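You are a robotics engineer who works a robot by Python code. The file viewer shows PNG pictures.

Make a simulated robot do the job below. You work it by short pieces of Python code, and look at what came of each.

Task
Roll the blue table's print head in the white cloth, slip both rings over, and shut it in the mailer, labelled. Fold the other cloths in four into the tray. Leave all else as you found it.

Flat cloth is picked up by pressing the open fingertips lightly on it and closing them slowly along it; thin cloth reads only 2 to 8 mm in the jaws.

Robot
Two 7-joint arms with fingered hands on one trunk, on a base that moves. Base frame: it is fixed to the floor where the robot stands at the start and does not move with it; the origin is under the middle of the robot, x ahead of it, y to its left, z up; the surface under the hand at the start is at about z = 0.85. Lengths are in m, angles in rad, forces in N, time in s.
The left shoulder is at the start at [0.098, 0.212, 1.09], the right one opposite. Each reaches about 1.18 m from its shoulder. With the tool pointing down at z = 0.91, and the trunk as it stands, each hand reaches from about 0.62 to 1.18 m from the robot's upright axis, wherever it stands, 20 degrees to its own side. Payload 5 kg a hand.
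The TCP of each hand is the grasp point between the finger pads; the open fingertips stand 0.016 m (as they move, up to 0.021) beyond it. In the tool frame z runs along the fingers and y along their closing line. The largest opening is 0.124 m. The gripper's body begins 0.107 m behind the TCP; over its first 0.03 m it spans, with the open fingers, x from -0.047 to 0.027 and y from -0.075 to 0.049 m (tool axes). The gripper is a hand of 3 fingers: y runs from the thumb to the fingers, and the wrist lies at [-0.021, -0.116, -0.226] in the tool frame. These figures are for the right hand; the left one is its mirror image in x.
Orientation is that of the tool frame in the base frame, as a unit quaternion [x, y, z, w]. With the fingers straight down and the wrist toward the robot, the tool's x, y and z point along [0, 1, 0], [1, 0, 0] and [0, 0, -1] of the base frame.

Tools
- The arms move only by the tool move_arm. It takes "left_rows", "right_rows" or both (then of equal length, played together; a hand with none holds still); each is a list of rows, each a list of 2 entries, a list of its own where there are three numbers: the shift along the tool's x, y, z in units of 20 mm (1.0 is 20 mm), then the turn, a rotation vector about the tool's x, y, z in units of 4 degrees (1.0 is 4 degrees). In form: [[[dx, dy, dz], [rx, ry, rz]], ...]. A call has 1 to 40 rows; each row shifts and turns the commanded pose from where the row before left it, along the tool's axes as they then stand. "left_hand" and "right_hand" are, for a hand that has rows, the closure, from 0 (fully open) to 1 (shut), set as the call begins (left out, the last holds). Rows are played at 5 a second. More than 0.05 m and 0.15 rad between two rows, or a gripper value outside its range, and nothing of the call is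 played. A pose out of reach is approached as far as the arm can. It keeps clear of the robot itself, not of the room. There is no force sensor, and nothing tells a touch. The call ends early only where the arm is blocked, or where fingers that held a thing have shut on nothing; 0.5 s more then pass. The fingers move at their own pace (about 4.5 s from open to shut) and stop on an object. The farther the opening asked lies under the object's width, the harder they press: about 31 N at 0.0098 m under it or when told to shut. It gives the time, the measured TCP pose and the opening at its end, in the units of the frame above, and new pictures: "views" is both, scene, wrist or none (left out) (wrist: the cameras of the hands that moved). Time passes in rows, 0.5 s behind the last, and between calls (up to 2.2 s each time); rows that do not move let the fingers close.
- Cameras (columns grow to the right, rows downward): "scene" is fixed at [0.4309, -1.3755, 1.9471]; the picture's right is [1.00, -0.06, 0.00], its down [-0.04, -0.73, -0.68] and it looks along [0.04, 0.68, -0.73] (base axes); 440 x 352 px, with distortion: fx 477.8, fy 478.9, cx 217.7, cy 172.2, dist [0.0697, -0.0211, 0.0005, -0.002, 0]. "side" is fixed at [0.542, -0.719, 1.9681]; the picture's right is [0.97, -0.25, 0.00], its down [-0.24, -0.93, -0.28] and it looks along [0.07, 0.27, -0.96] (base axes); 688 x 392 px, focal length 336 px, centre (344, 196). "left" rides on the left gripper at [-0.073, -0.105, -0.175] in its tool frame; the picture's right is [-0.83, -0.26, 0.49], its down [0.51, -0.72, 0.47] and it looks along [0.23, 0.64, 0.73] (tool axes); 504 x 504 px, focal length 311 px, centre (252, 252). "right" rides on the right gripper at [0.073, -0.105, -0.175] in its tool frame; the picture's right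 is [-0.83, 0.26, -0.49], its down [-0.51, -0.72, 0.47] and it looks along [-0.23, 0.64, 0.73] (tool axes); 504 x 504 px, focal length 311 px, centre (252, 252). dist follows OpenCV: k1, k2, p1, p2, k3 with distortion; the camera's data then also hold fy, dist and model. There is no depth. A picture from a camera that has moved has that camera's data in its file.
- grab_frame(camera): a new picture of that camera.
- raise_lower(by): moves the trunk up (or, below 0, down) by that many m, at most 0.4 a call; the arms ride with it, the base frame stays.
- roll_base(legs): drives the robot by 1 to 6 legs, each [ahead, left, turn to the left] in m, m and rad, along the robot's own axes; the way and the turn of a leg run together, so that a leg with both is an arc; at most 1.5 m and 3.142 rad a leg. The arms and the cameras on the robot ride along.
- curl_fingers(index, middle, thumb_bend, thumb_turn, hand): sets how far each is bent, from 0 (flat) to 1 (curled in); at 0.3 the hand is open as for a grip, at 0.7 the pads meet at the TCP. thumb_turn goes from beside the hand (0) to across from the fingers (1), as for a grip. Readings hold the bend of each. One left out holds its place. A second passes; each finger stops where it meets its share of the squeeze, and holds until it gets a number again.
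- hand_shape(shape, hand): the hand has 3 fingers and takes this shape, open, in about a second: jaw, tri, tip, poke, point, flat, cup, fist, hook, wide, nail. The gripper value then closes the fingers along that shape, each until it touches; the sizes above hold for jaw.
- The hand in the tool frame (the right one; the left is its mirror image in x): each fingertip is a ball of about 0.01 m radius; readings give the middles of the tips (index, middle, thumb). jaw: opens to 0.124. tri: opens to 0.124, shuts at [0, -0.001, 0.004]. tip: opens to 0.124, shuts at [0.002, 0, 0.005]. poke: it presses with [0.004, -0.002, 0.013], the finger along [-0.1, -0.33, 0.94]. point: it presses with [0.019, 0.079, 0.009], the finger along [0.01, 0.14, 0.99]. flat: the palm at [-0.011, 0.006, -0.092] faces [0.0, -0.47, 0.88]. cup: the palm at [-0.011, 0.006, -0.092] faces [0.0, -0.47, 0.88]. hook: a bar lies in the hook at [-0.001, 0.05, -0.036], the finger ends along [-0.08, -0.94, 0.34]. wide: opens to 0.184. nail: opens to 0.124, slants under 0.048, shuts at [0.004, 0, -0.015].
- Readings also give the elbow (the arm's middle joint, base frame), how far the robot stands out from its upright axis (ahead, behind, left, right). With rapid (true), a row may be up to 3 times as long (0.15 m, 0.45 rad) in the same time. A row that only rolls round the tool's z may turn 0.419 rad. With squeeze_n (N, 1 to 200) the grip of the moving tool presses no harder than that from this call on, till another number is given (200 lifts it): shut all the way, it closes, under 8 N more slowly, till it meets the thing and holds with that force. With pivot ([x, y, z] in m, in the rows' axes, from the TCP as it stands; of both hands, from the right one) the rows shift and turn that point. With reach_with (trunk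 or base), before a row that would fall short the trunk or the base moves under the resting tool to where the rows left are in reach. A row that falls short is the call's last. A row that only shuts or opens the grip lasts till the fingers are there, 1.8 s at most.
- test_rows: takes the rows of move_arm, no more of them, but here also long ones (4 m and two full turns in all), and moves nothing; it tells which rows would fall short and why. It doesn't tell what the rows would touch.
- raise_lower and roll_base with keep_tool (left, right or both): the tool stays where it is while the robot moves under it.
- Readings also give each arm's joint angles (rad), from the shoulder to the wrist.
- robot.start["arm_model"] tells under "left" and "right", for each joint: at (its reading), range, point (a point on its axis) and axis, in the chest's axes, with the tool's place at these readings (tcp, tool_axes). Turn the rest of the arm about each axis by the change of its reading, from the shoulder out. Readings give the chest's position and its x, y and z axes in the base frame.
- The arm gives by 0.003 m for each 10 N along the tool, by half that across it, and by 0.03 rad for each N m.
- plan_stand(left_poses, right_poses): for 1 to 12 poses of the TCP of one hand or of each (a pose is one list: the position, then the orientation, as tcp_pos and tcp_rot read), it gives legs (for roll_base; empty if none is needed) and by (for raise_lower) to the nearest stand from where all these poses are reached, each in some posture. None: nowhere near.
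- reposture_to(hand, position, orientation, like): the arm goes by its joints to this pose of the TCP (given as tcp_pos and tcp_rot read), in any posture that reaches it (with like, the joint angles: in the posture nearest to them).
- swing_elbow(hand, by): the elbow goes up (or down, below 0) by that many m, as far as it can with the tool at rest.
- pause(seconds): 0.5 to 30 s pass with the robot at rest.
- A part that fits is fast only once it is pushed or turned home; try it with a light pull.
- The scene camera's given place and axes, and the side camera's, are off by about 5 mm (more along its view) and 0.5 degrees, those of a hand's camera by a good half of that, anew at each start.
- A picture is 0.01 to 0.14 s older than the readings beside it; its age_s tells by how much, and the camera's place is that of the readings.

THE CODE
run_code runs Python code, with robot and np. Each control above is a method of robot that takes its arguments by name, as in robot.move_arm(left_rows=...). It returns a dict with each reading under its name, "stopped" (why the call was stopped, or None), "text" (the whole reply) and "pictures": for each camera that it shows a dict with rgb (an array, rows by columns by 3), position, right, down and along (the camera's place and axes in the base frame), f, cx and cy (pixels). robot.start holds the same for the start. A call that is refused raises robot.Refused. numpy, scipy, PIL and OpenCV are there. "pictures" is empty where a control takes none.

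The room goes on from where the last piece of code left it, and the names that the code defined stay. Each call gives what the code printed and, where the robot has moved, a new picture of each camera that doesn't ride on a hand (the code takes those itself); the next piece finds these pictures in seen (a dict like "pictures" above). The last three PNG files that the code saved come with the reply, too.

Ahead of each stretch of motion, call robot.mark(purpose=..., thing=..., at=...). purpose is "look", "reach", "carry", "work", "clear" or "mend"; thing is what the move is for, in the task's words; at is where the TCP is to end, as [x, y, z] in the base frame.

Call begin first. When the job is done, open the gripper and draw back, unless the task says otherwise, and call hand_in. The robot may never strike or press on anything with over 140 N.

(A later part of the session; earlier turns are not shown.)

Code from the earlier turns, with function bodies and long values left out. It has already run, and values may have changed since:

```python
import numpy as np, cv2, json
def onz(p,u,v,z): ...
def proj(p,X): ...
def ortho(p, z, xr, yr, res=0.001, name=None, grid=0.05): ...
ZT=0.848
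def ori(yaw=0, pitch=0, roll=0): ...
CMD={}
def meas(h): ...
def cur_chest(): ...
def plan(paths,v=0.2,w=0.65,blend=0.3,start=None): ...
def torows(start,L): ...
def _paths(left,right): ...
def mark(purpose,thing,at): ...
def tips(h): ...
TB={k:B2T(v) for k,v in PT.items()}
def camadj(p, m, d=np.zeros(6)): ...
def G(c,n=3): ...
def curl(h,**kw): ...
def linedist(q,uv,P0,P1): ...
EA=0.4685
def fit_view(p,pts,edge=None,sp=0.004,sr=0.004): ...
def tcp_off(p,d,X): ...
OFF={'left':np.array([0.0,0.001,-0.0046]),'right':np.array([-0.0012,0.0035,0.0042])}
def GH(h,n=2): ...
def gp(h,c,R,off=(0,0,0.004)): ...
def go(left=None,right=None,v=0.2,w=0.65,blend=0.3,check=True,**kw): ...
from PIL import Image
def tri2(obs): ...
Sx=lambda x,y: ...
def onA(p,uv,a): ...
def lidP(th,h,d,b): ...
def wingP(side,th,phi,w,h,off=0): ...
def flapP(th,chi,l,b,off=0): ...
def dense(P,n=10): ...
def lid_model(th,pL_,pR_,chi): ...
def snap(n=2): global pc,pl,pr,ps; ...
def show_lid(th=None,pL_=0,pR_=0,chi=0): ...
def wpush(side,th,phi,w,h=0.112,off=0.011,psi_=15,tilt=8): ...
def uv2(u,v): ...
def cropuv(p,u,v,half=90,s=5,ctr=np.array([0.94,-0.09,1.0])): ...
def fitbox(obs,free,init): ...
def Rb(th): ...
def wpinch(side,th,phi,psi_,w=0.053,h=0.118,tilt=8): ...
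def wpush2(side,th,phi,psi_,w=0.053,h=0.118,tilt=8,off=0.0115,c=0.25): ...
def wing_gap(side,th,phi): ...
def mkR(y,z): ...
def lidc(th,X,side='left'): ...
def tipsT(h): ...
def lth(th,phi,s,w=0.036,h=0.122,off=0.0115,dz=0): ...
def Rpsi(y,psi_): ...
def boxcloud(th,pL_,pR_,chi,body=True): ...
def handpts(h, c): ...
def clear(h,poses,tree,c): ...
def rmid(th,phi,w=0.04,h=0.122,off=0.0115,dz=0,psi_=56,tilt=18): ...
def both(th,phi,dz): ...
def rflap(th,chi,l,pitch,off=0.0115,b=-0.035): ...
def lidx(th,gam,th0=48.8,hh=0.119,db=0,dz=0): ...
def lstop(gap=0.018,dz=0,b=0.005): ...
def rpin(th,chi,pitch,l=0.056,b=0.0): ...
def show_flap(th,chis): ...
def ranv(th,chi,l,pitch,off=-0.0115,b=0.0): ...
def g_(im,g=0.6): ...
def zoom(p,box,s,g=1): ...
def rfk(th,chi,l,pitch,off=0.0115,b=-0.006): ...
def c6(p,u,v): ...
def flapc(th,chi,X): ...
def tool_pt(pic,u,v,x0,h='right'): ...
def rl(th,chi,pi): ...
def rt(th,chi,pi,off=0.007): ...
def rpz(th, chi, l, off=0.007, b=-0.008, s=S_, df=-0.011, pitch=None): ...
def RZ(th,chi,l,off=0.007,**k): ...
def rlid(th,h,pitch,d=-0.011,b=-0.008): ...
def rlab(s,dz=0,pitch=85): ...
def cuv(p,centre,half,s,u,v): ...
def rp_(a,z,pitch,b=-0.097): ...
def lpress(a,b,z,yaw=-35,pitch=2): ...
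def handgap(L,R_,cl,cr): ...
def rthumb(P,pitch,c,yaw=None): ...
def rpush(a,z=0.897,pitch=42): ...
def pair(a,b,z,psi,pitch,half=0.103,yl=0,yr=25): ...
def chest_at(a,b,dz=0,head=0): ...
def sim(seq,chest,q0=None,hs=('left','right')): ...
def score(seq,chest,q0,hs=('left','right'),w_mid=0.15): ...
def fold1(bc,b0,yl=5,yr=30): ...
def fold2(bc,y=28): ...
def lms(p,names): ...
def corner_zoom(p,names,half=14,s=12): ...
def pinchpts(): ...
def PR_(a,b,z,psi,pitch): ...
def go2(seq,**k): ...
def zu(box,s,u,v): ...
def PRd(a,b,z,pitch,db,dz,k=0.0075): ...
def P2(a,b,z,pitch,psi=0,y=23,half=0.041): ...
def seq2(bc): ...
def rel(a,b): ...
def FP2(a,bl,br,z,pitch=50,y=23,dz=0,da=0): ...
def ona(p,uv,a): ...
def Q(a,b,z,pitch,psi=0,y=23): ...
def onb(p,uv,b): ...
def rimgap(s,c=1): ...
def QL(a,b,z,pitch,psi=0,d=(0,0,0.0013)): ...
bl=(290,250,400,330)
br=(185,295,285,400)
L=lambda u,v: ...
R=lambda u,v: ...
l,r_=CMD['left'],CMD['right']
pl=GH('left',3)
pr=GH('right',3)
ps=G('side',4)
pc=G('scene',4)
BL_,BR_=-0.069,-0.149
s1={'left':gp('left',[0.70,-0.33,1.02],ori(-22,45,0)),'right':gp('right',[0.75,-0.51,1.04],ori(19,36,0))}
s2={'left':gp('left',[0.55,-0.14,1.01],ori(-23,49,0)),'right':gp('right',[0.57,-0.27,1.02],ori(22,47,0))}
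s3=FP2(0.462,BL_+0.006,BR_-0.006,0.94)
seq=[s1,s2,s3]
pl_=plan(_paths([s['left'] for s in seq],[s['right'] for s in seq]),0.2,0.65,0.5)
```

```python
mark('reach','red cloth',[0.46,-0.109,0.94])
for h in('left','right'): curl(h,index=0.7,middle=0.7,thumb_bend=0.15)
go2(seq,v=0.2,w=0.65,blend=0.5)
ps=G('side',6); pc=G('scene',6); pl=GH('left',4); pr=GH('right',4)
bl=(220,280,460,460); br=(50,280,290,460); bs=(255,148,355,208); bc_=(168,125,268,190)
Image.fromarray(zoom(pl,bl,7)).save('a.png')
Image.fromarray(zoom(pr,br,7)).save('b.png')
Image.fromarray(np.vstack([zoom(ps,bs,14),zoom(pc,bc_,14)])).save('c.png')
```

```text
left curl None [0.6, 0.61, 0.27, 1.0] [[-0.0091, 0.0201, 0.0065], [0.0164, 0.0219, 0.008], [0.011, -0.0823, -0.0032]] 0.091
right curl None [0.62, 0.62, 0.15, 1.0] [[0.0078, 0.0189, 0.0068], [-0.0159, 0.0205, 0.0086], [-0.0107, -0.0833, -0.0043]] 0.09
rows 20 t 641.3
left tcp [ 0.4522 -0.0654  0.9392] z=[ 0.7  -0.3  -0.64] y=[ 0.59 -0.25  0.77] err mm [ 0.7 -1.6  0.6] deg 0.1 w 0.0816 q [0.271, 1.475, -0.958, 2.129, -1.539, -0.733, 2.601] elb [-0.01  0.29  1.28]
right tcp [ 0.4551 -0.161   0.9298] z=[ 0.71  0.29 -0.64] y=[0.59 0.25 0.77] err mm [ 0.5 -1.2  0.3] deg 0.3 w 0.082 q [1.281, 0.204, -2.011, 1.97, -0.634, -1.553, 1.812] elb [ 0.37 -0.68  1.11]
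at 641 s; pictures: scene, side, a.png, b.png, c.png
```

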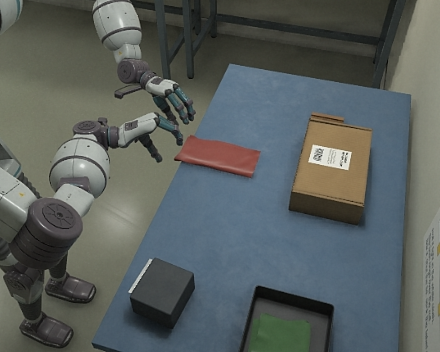

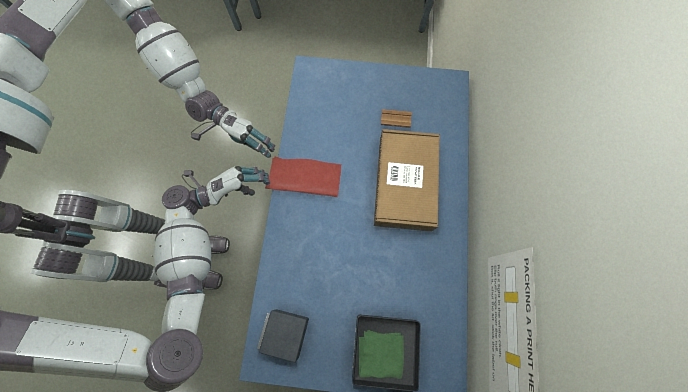

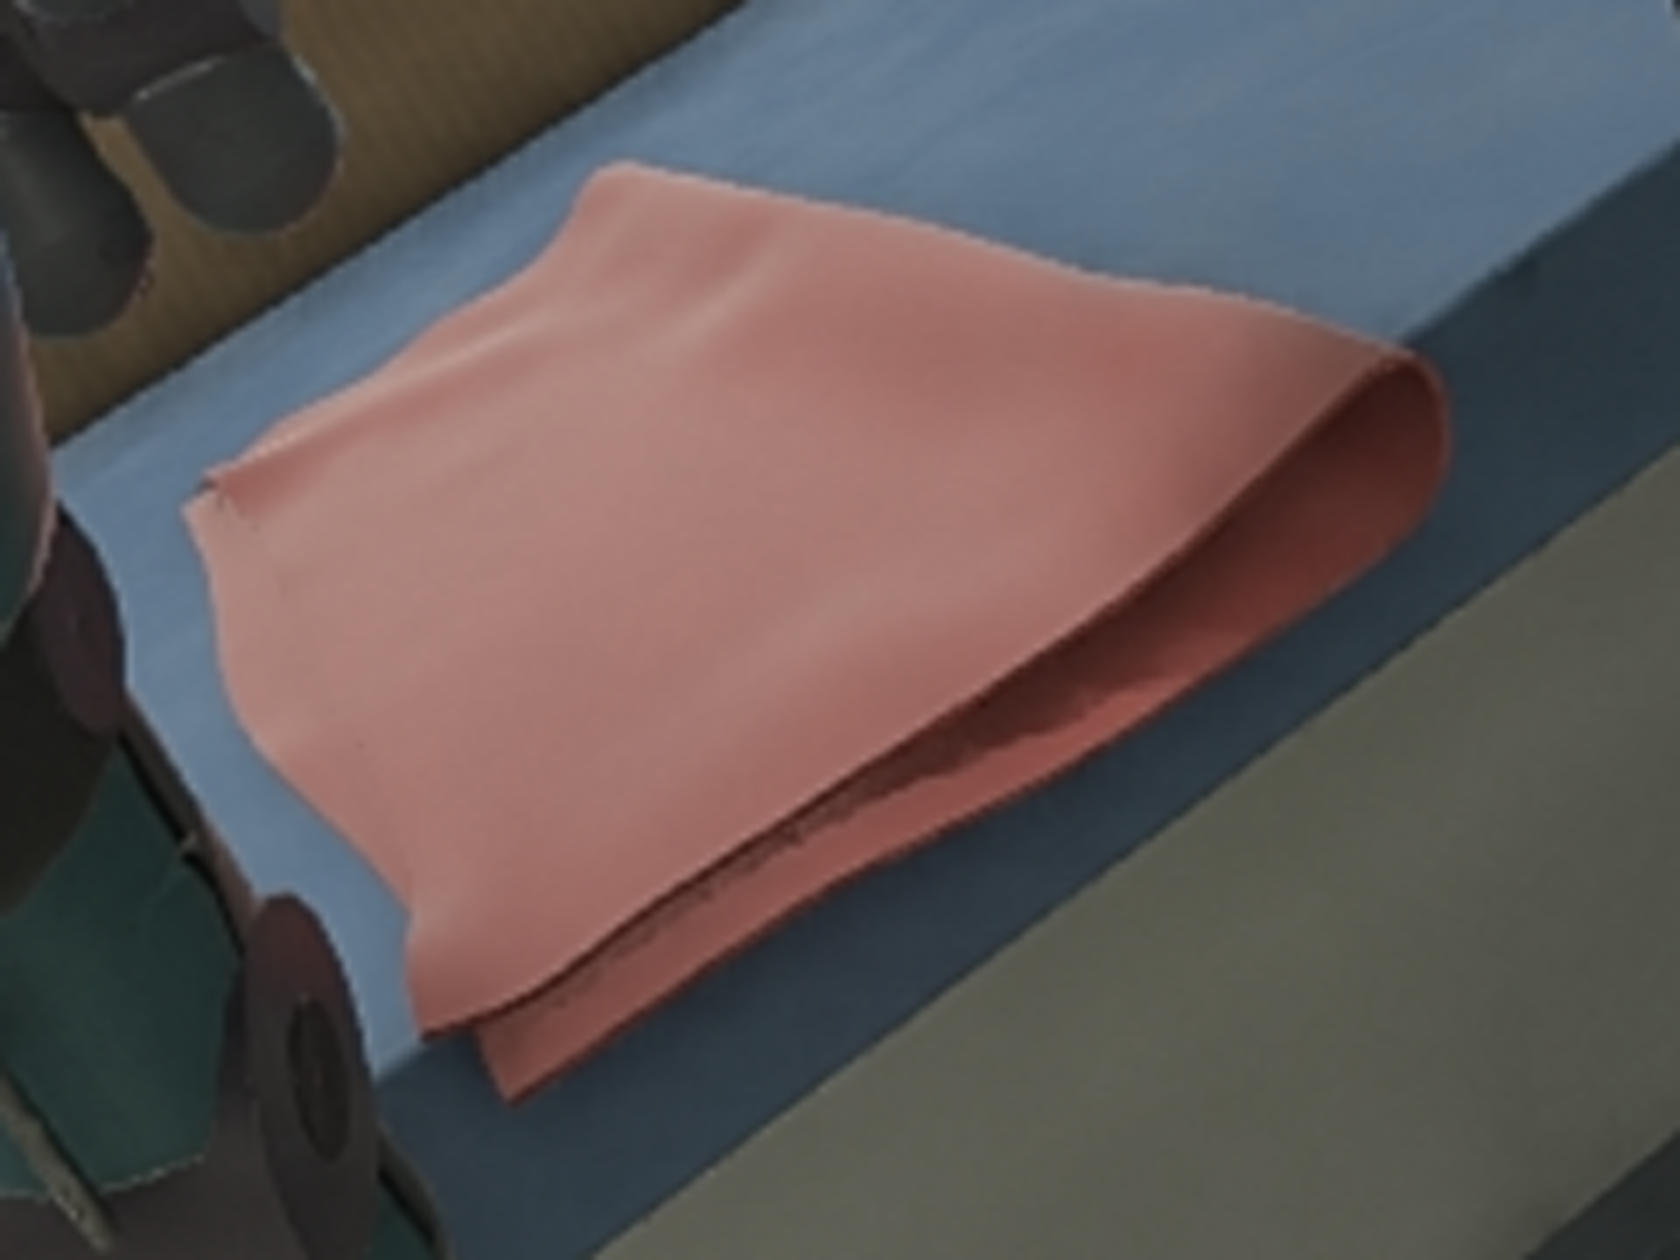

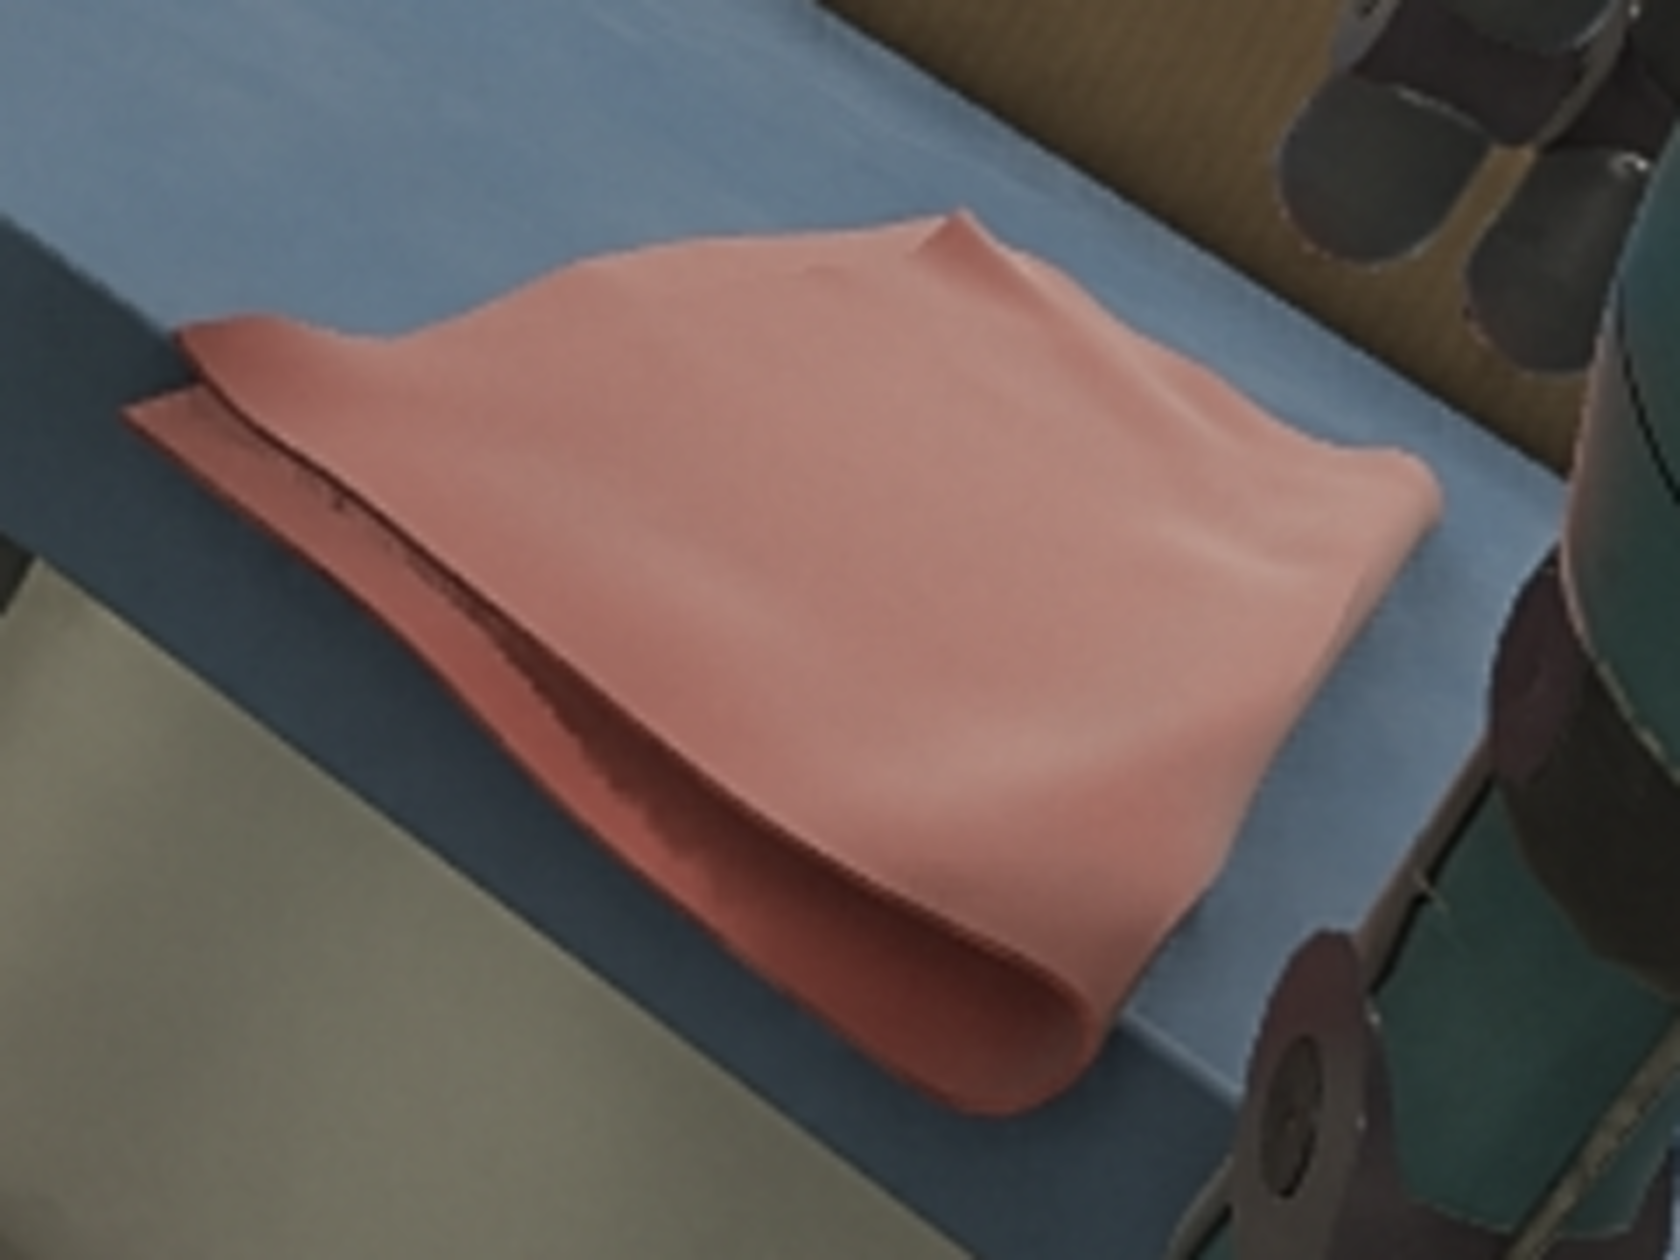

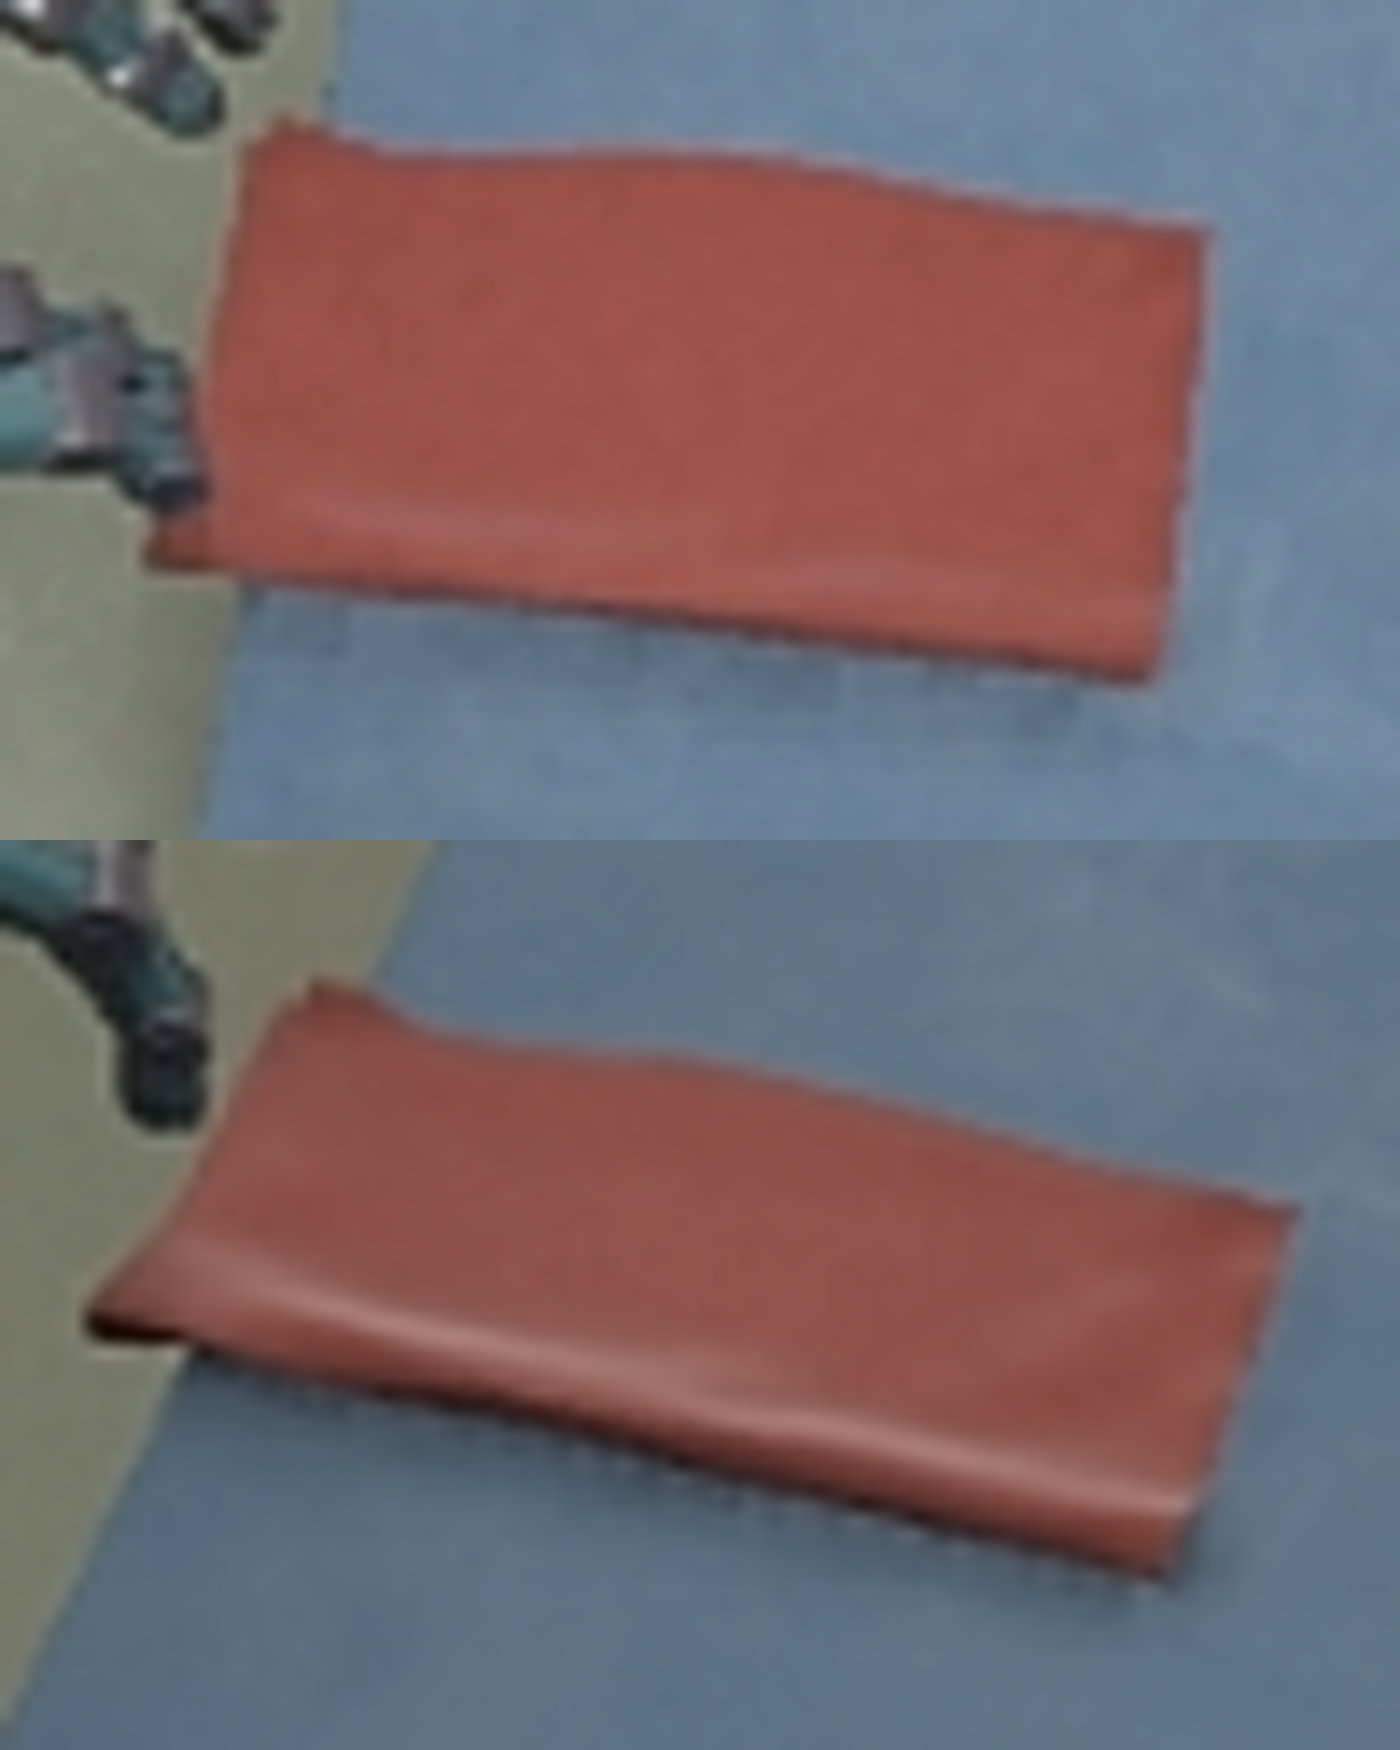

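```python
T,e=tri2([(ps,zu(bs,14,280,112)),(pc,zu(bc_,14,315,975-840))]); print('top corner',T,e)
B,e=tri2([(ps,zu(bs,14,245,145)),(pc,zu(bc_,14,285,1005-840))]); print('bot corner',B,e)
F=onz(ps,*zu(bs,14,1215,227),0.85); print('far',F)
print('crease N',tri2([(ps,zu(bs,14,145,560)),(pc,zu(bc_,14,83,1325-840))]))
print('hand tri',tri2([(pl,zu(bl,7,420,1038)),(pr,zu(br,7,172,330))]),tri2([(pl,zu(bl,7,512,1105)),(pr,zu(br,7,122,412))]),tri2([(pl,zu(bl,7,183,510)),(pr,zu(br,7,945,212))]))
TB['qT']=np.array([T[0],T[1],0.854]); TB['qB']=np.array([B[0],B[1],0.848]); TB['qF']=F
obs={'left':(bl,{'qT':(420,1038),'qB':(512,1105),'qF':(183,510)},[(1680,138),(1405,338),(378,1082)]),
     'right':(br,{'qT':(172,330),'qB':(122,412),'qF':(945,212)},[(0,215),(165,335),(1235,1105),(1120,1020)])}
NEW={}
for h,(b_,pts,edge) in obs.items():
    p=G(h,1); d,c=fit_view(p,{k:np.array(zu(b_,7,*v)) for k,v in pts.items()},np.array([zu(b_,7,*v) for v in edge]),sp=0.006,sr=0.004)
    o=tcp_off(p,d,meas(h)[0]); print(h,np.round(o*1000,1),np.round(d[3:]*1000,1),c,'old',OFF[h]*1000); NEW[h]=o
    q=camadj(p,np.zeros(6),d); print({k:np.round(proj(q,TB[k])-np.array(zu(b_,7,*v)),1) for k,v in pts.items()}, linedist(q,np.array([zu(b_,7,*v) for v in edge]),[EA,-0.5,ZT],[EA,-0.2,ZT]))
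Image.fromarray(ortho(ps,0.866,(0.78,1.02),(-0.76,-0.52),0.00025,None,0.02)).save('a.png'); Image.fromarray(zoom(pc,(230,275,350,352),11,0.7)).save('b.png')
```

```text
top corner [ 0.45710037 -0.0407851   0.85309885] [0.9, 0.9]
bot corner [ 0.45041896 -0.04907858  0.84942809] [0.8, 0.8]
far [ 0.69988398 -0.0459249   0.85      ]
crease N (array([ 0.4424126 , -0.16218108,  0.84899815]), [0.4, 0.4])
hand tri (array([ 0.4529342, -0.0447202,  0.8585762]), [1.0, 1.0]) (array([ 0.44512813, -0.04910538,  0.85257591]), [0.8, 0.8]) (array([ 0.68962077, -0.04947438,  0.85540294]), [1.7, 1.7])
left [-0.5  3.6 -6.6] [-0.2  2.1  1.9] 6.683525046694919 old [-0.77919718  1.25817726 -3.39853337]
{'qT': array([-1.5,  1.9]), 'qB': array([ 2.5, -2.8]), 'qF': array([-0.1,  0.9])} [ 0.0022381  -0.18153513 -0.53082414]
right [-1.1  4.9  3.4] [ 0.4 -0.9  1.6] 5.31293691892791 old [-3.86824053  4.34947149  5.68624513]
{'qT': array([-2.6, -1.1]), 'qB': array([2.3, 1.6]), 'qF': array([-0.2, -0.4])} [-0.16021115 -0.27280888 -0.05506334  0.18140132]
at 641 s; pictures: a.png, b.png
```

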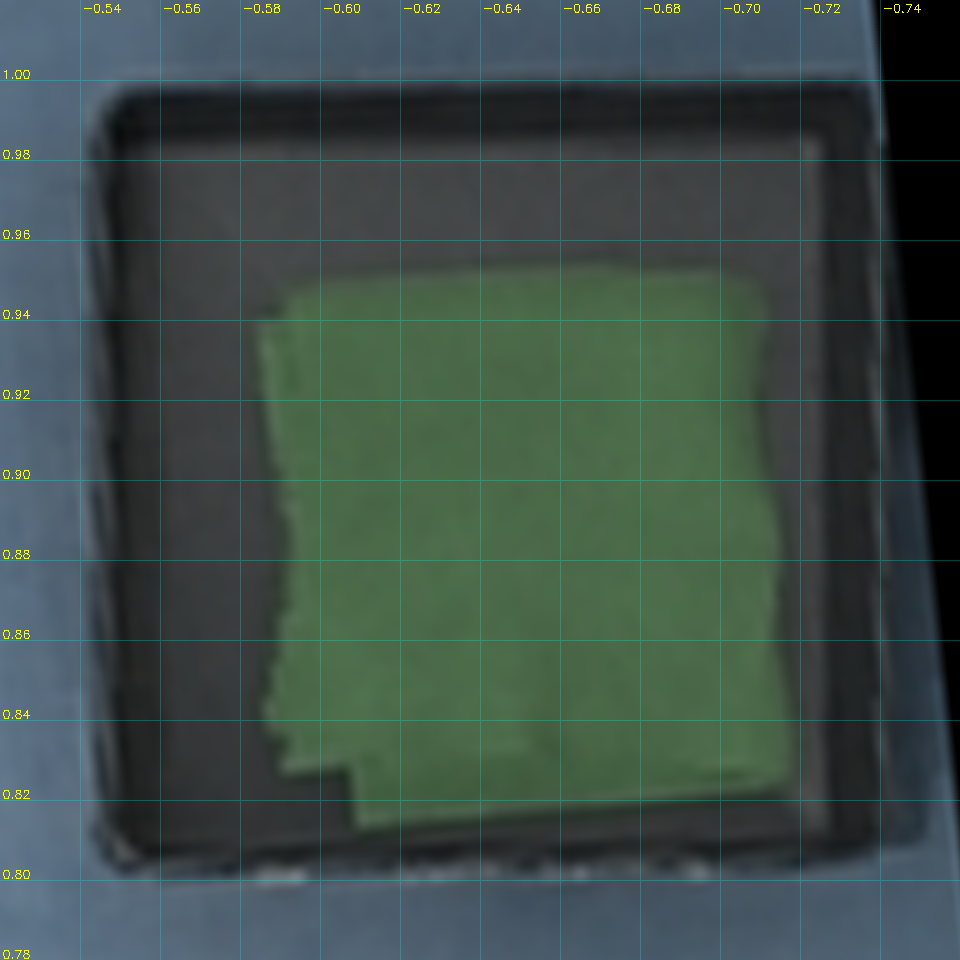

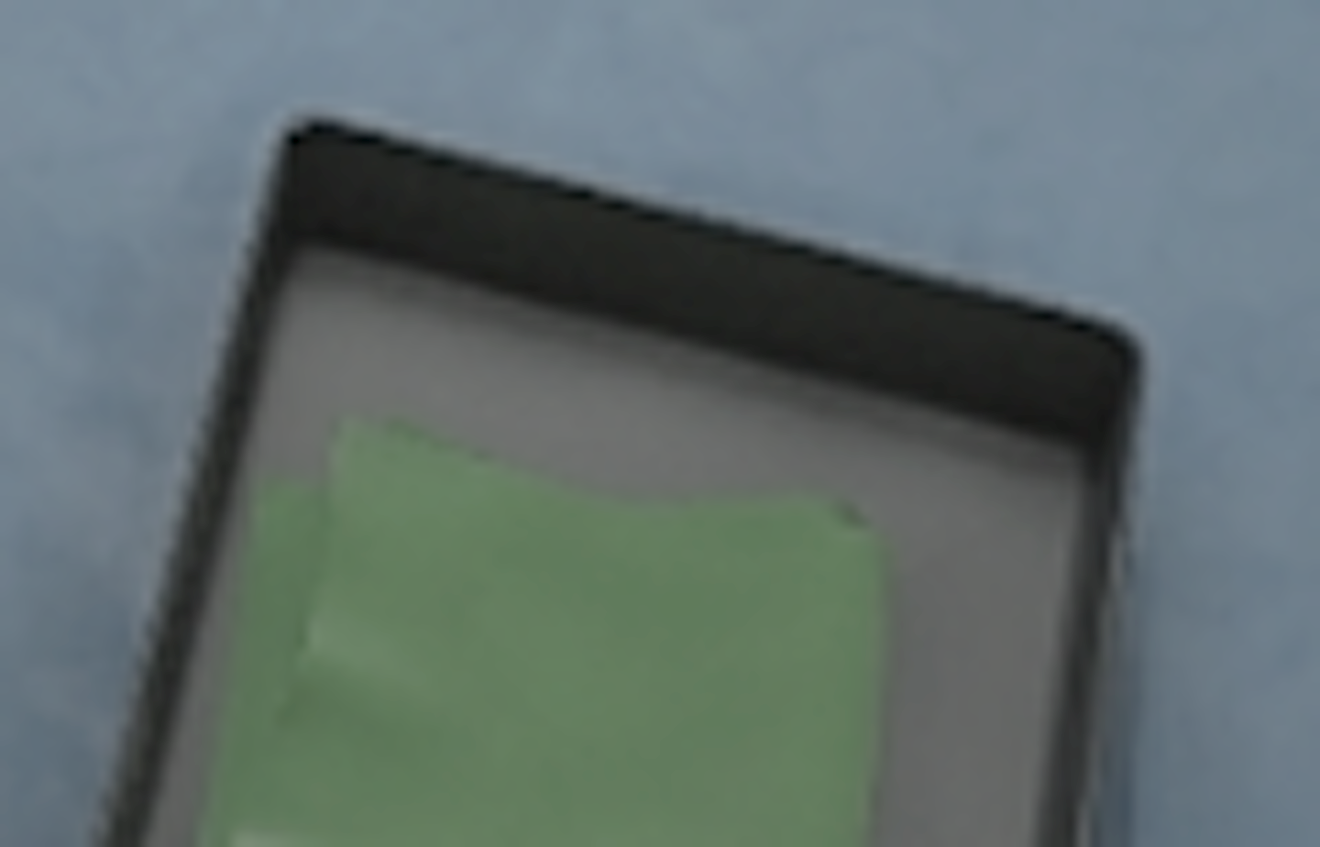

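```python
OFF['left']=NEW['left']+[0,0,0.002]; OFF['right']=NEW['right']+[0,0,-0.0005]
BL_,BR_=-0.069,-0.146
seq=[FP2(0.473,BL_,BR_,0.895,da=-0.002),FP2(0.476,BL_,BR_,0.8640,da=-0.002),FP2(0.476,BL_,BR_,0.8588,da=-0.002)]
mark('reach','red cloth',[0.476,-0.108,0.859])
go2(seq[:2],v=0.08,w=0.4,blend=0.4)
go2(seq[2:],v=0.02)
pl=GH('left',2); pr=GH('right',2)
Image.fromarray(np.hstack([zoom(pl,(160,180,460,420),3,0.8),zoom(pr,(44,180,344,420),3,0.8)])).save('c.png')
```

```text
rows 7 t 643.0
left tcp [ 0.466  -0.0734  0.8635] z=[ 0.7  -0.3  -0.64] y=[ 0.59 -0.25  0.77] err mm [ 0.8 -1.3 -0.3] deg 0.1 w 0.0816 q [0.276, 1.312, -0.984, 1.969, -1.658, -0.709, 2.642] elb [-0.    0.27  1.21]
right tcp [ 0.4648 -0.1524  0.8554] z=[ 0.7   0.3  -0.64] y=[0.59 0.25 0.77] err mm [ 1.  -1.  -0.9] deg 0.2 w 0.082 q [1.164, 0.192, -2.005, 1.799, -0.74, -1.452, 1.873] elb [ 0.34 -0.67  1.07]
rows 3 t 644.0
left tcp [ 0.4653 -0.0733  0.8607] z=[ 0.71 -0.3  -0.64] y=[ 0.59 -0.25  0.77] err mm [ 0.1 -1.2  2.1] deg 0.2 w 0.0822 q [0.276, 1.307, -0.984, 1.96, -1.665, -0.71, 2.644] elb [-0.    0.27  1.21]
right tcp [ 0.4638 -0.1529  0.8534] z=[ 0.71  0.3  -0.64] y=[0.59 0.25 0.77] err mm [ 0.  -1.5  2.3] deg 0.2 w 0.0824 q [1.159, 0.192, -2.005, 1.792, -0.747, -1.449, 1.876] elb [ 0.34 -0.67  1.07]
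at 644 s; pictures: scene, side, c.png
```

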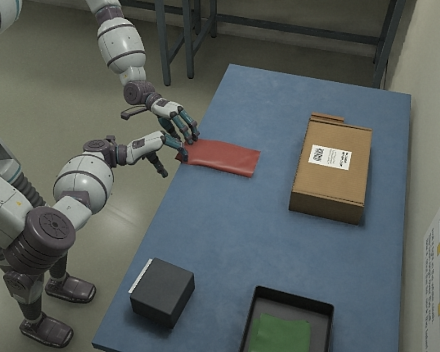

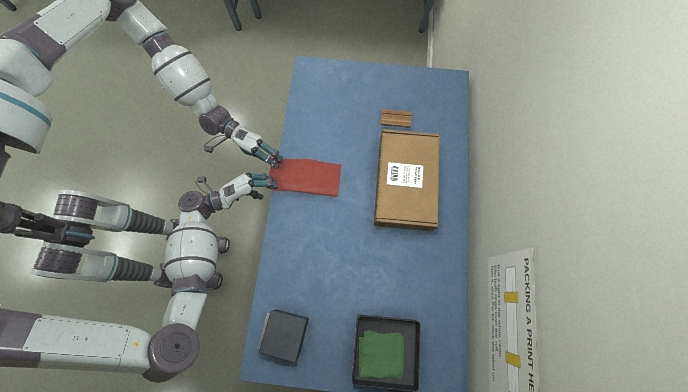

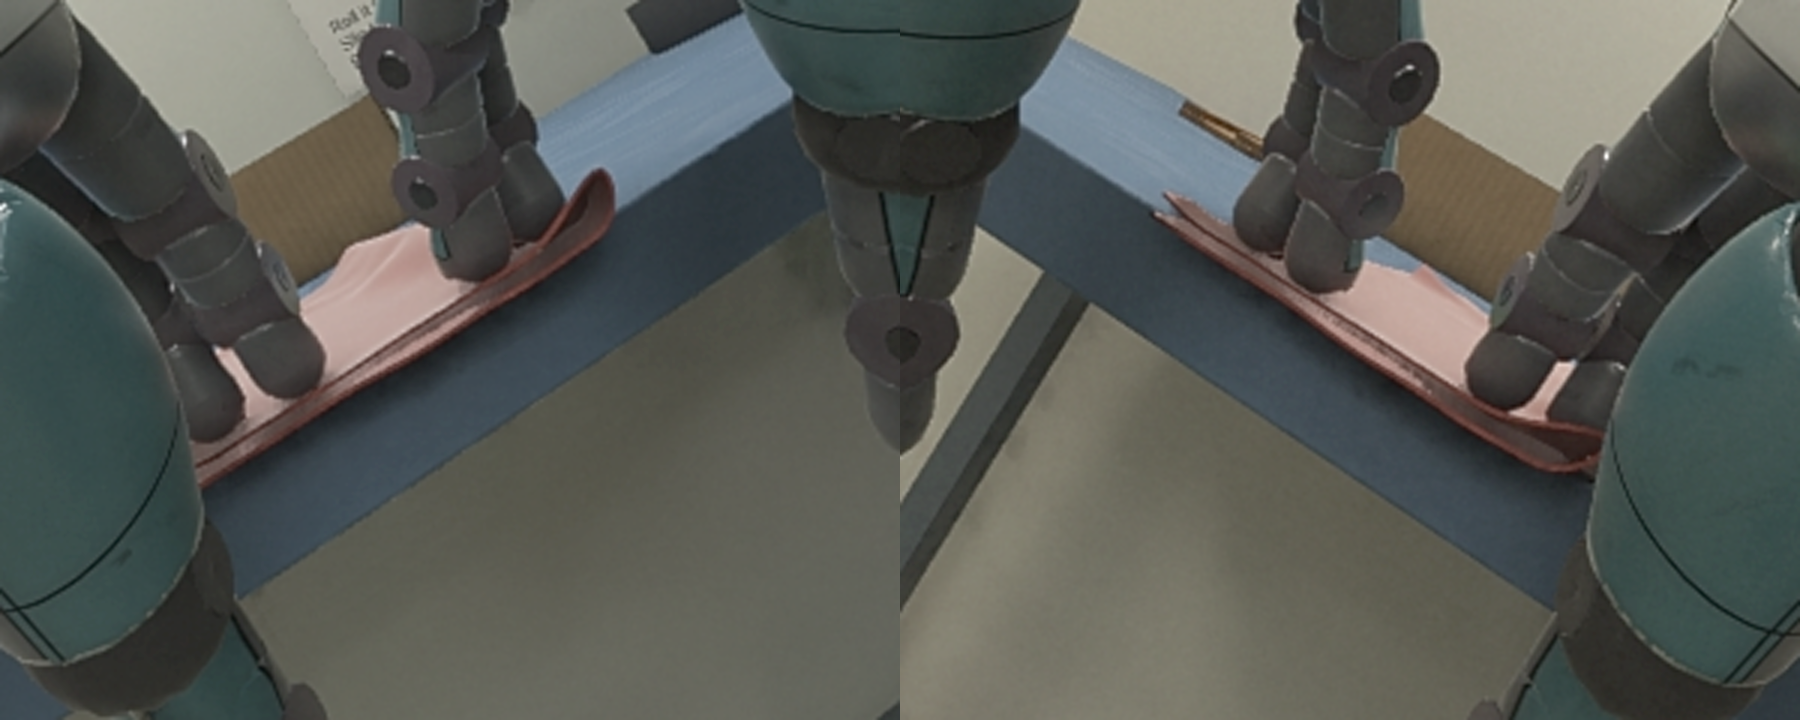

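```python
mark('work','red cloth',[0.469,-0.108,0.859])
go2([FP2(0.469,BL_,BR_,0.8592,da=-0.001)],v=0.012)
pl=GH('left',3); pr=GH('right',3)
bl=(215,225,385,360); br=(115,230,290,365)
Image.fromarray(zoom(pl,bl,10,0.7)).save('a.png'); Image.fromarray(zoom(pr,br,10,0.7)).save('b.png')
```

```text
rows 5 t 645.2
left tcp [ 0.4597 -0.0738  0.8604] z=[ 0.71 -0.3  -0.64] y=[ 0.59 -0.25  0.77] err mm [ 1.5 -1.7  1.4] deg 0.2 w 0.0822 q [0.265, 1.314, -0.988, 1.97, -1.665, -0.723, 2.639] elb [-0.01  0.27  1.21]
right tcp [ 0.4584 -0.1527  0.8527] z=[ 0.7   0.3  -0.64] y=[0.59 0.25 0.77] err mm [ 0.6 -1.3  1.2] deg 0.2 w 0.0828 q [1.152, 0.192, -2.005, 1.801, -0.752, -1.457, 1.869] elb [ 0.34 -0.67  1.06]
at 645 s; pictures: scene, side, a.png, b.png
```

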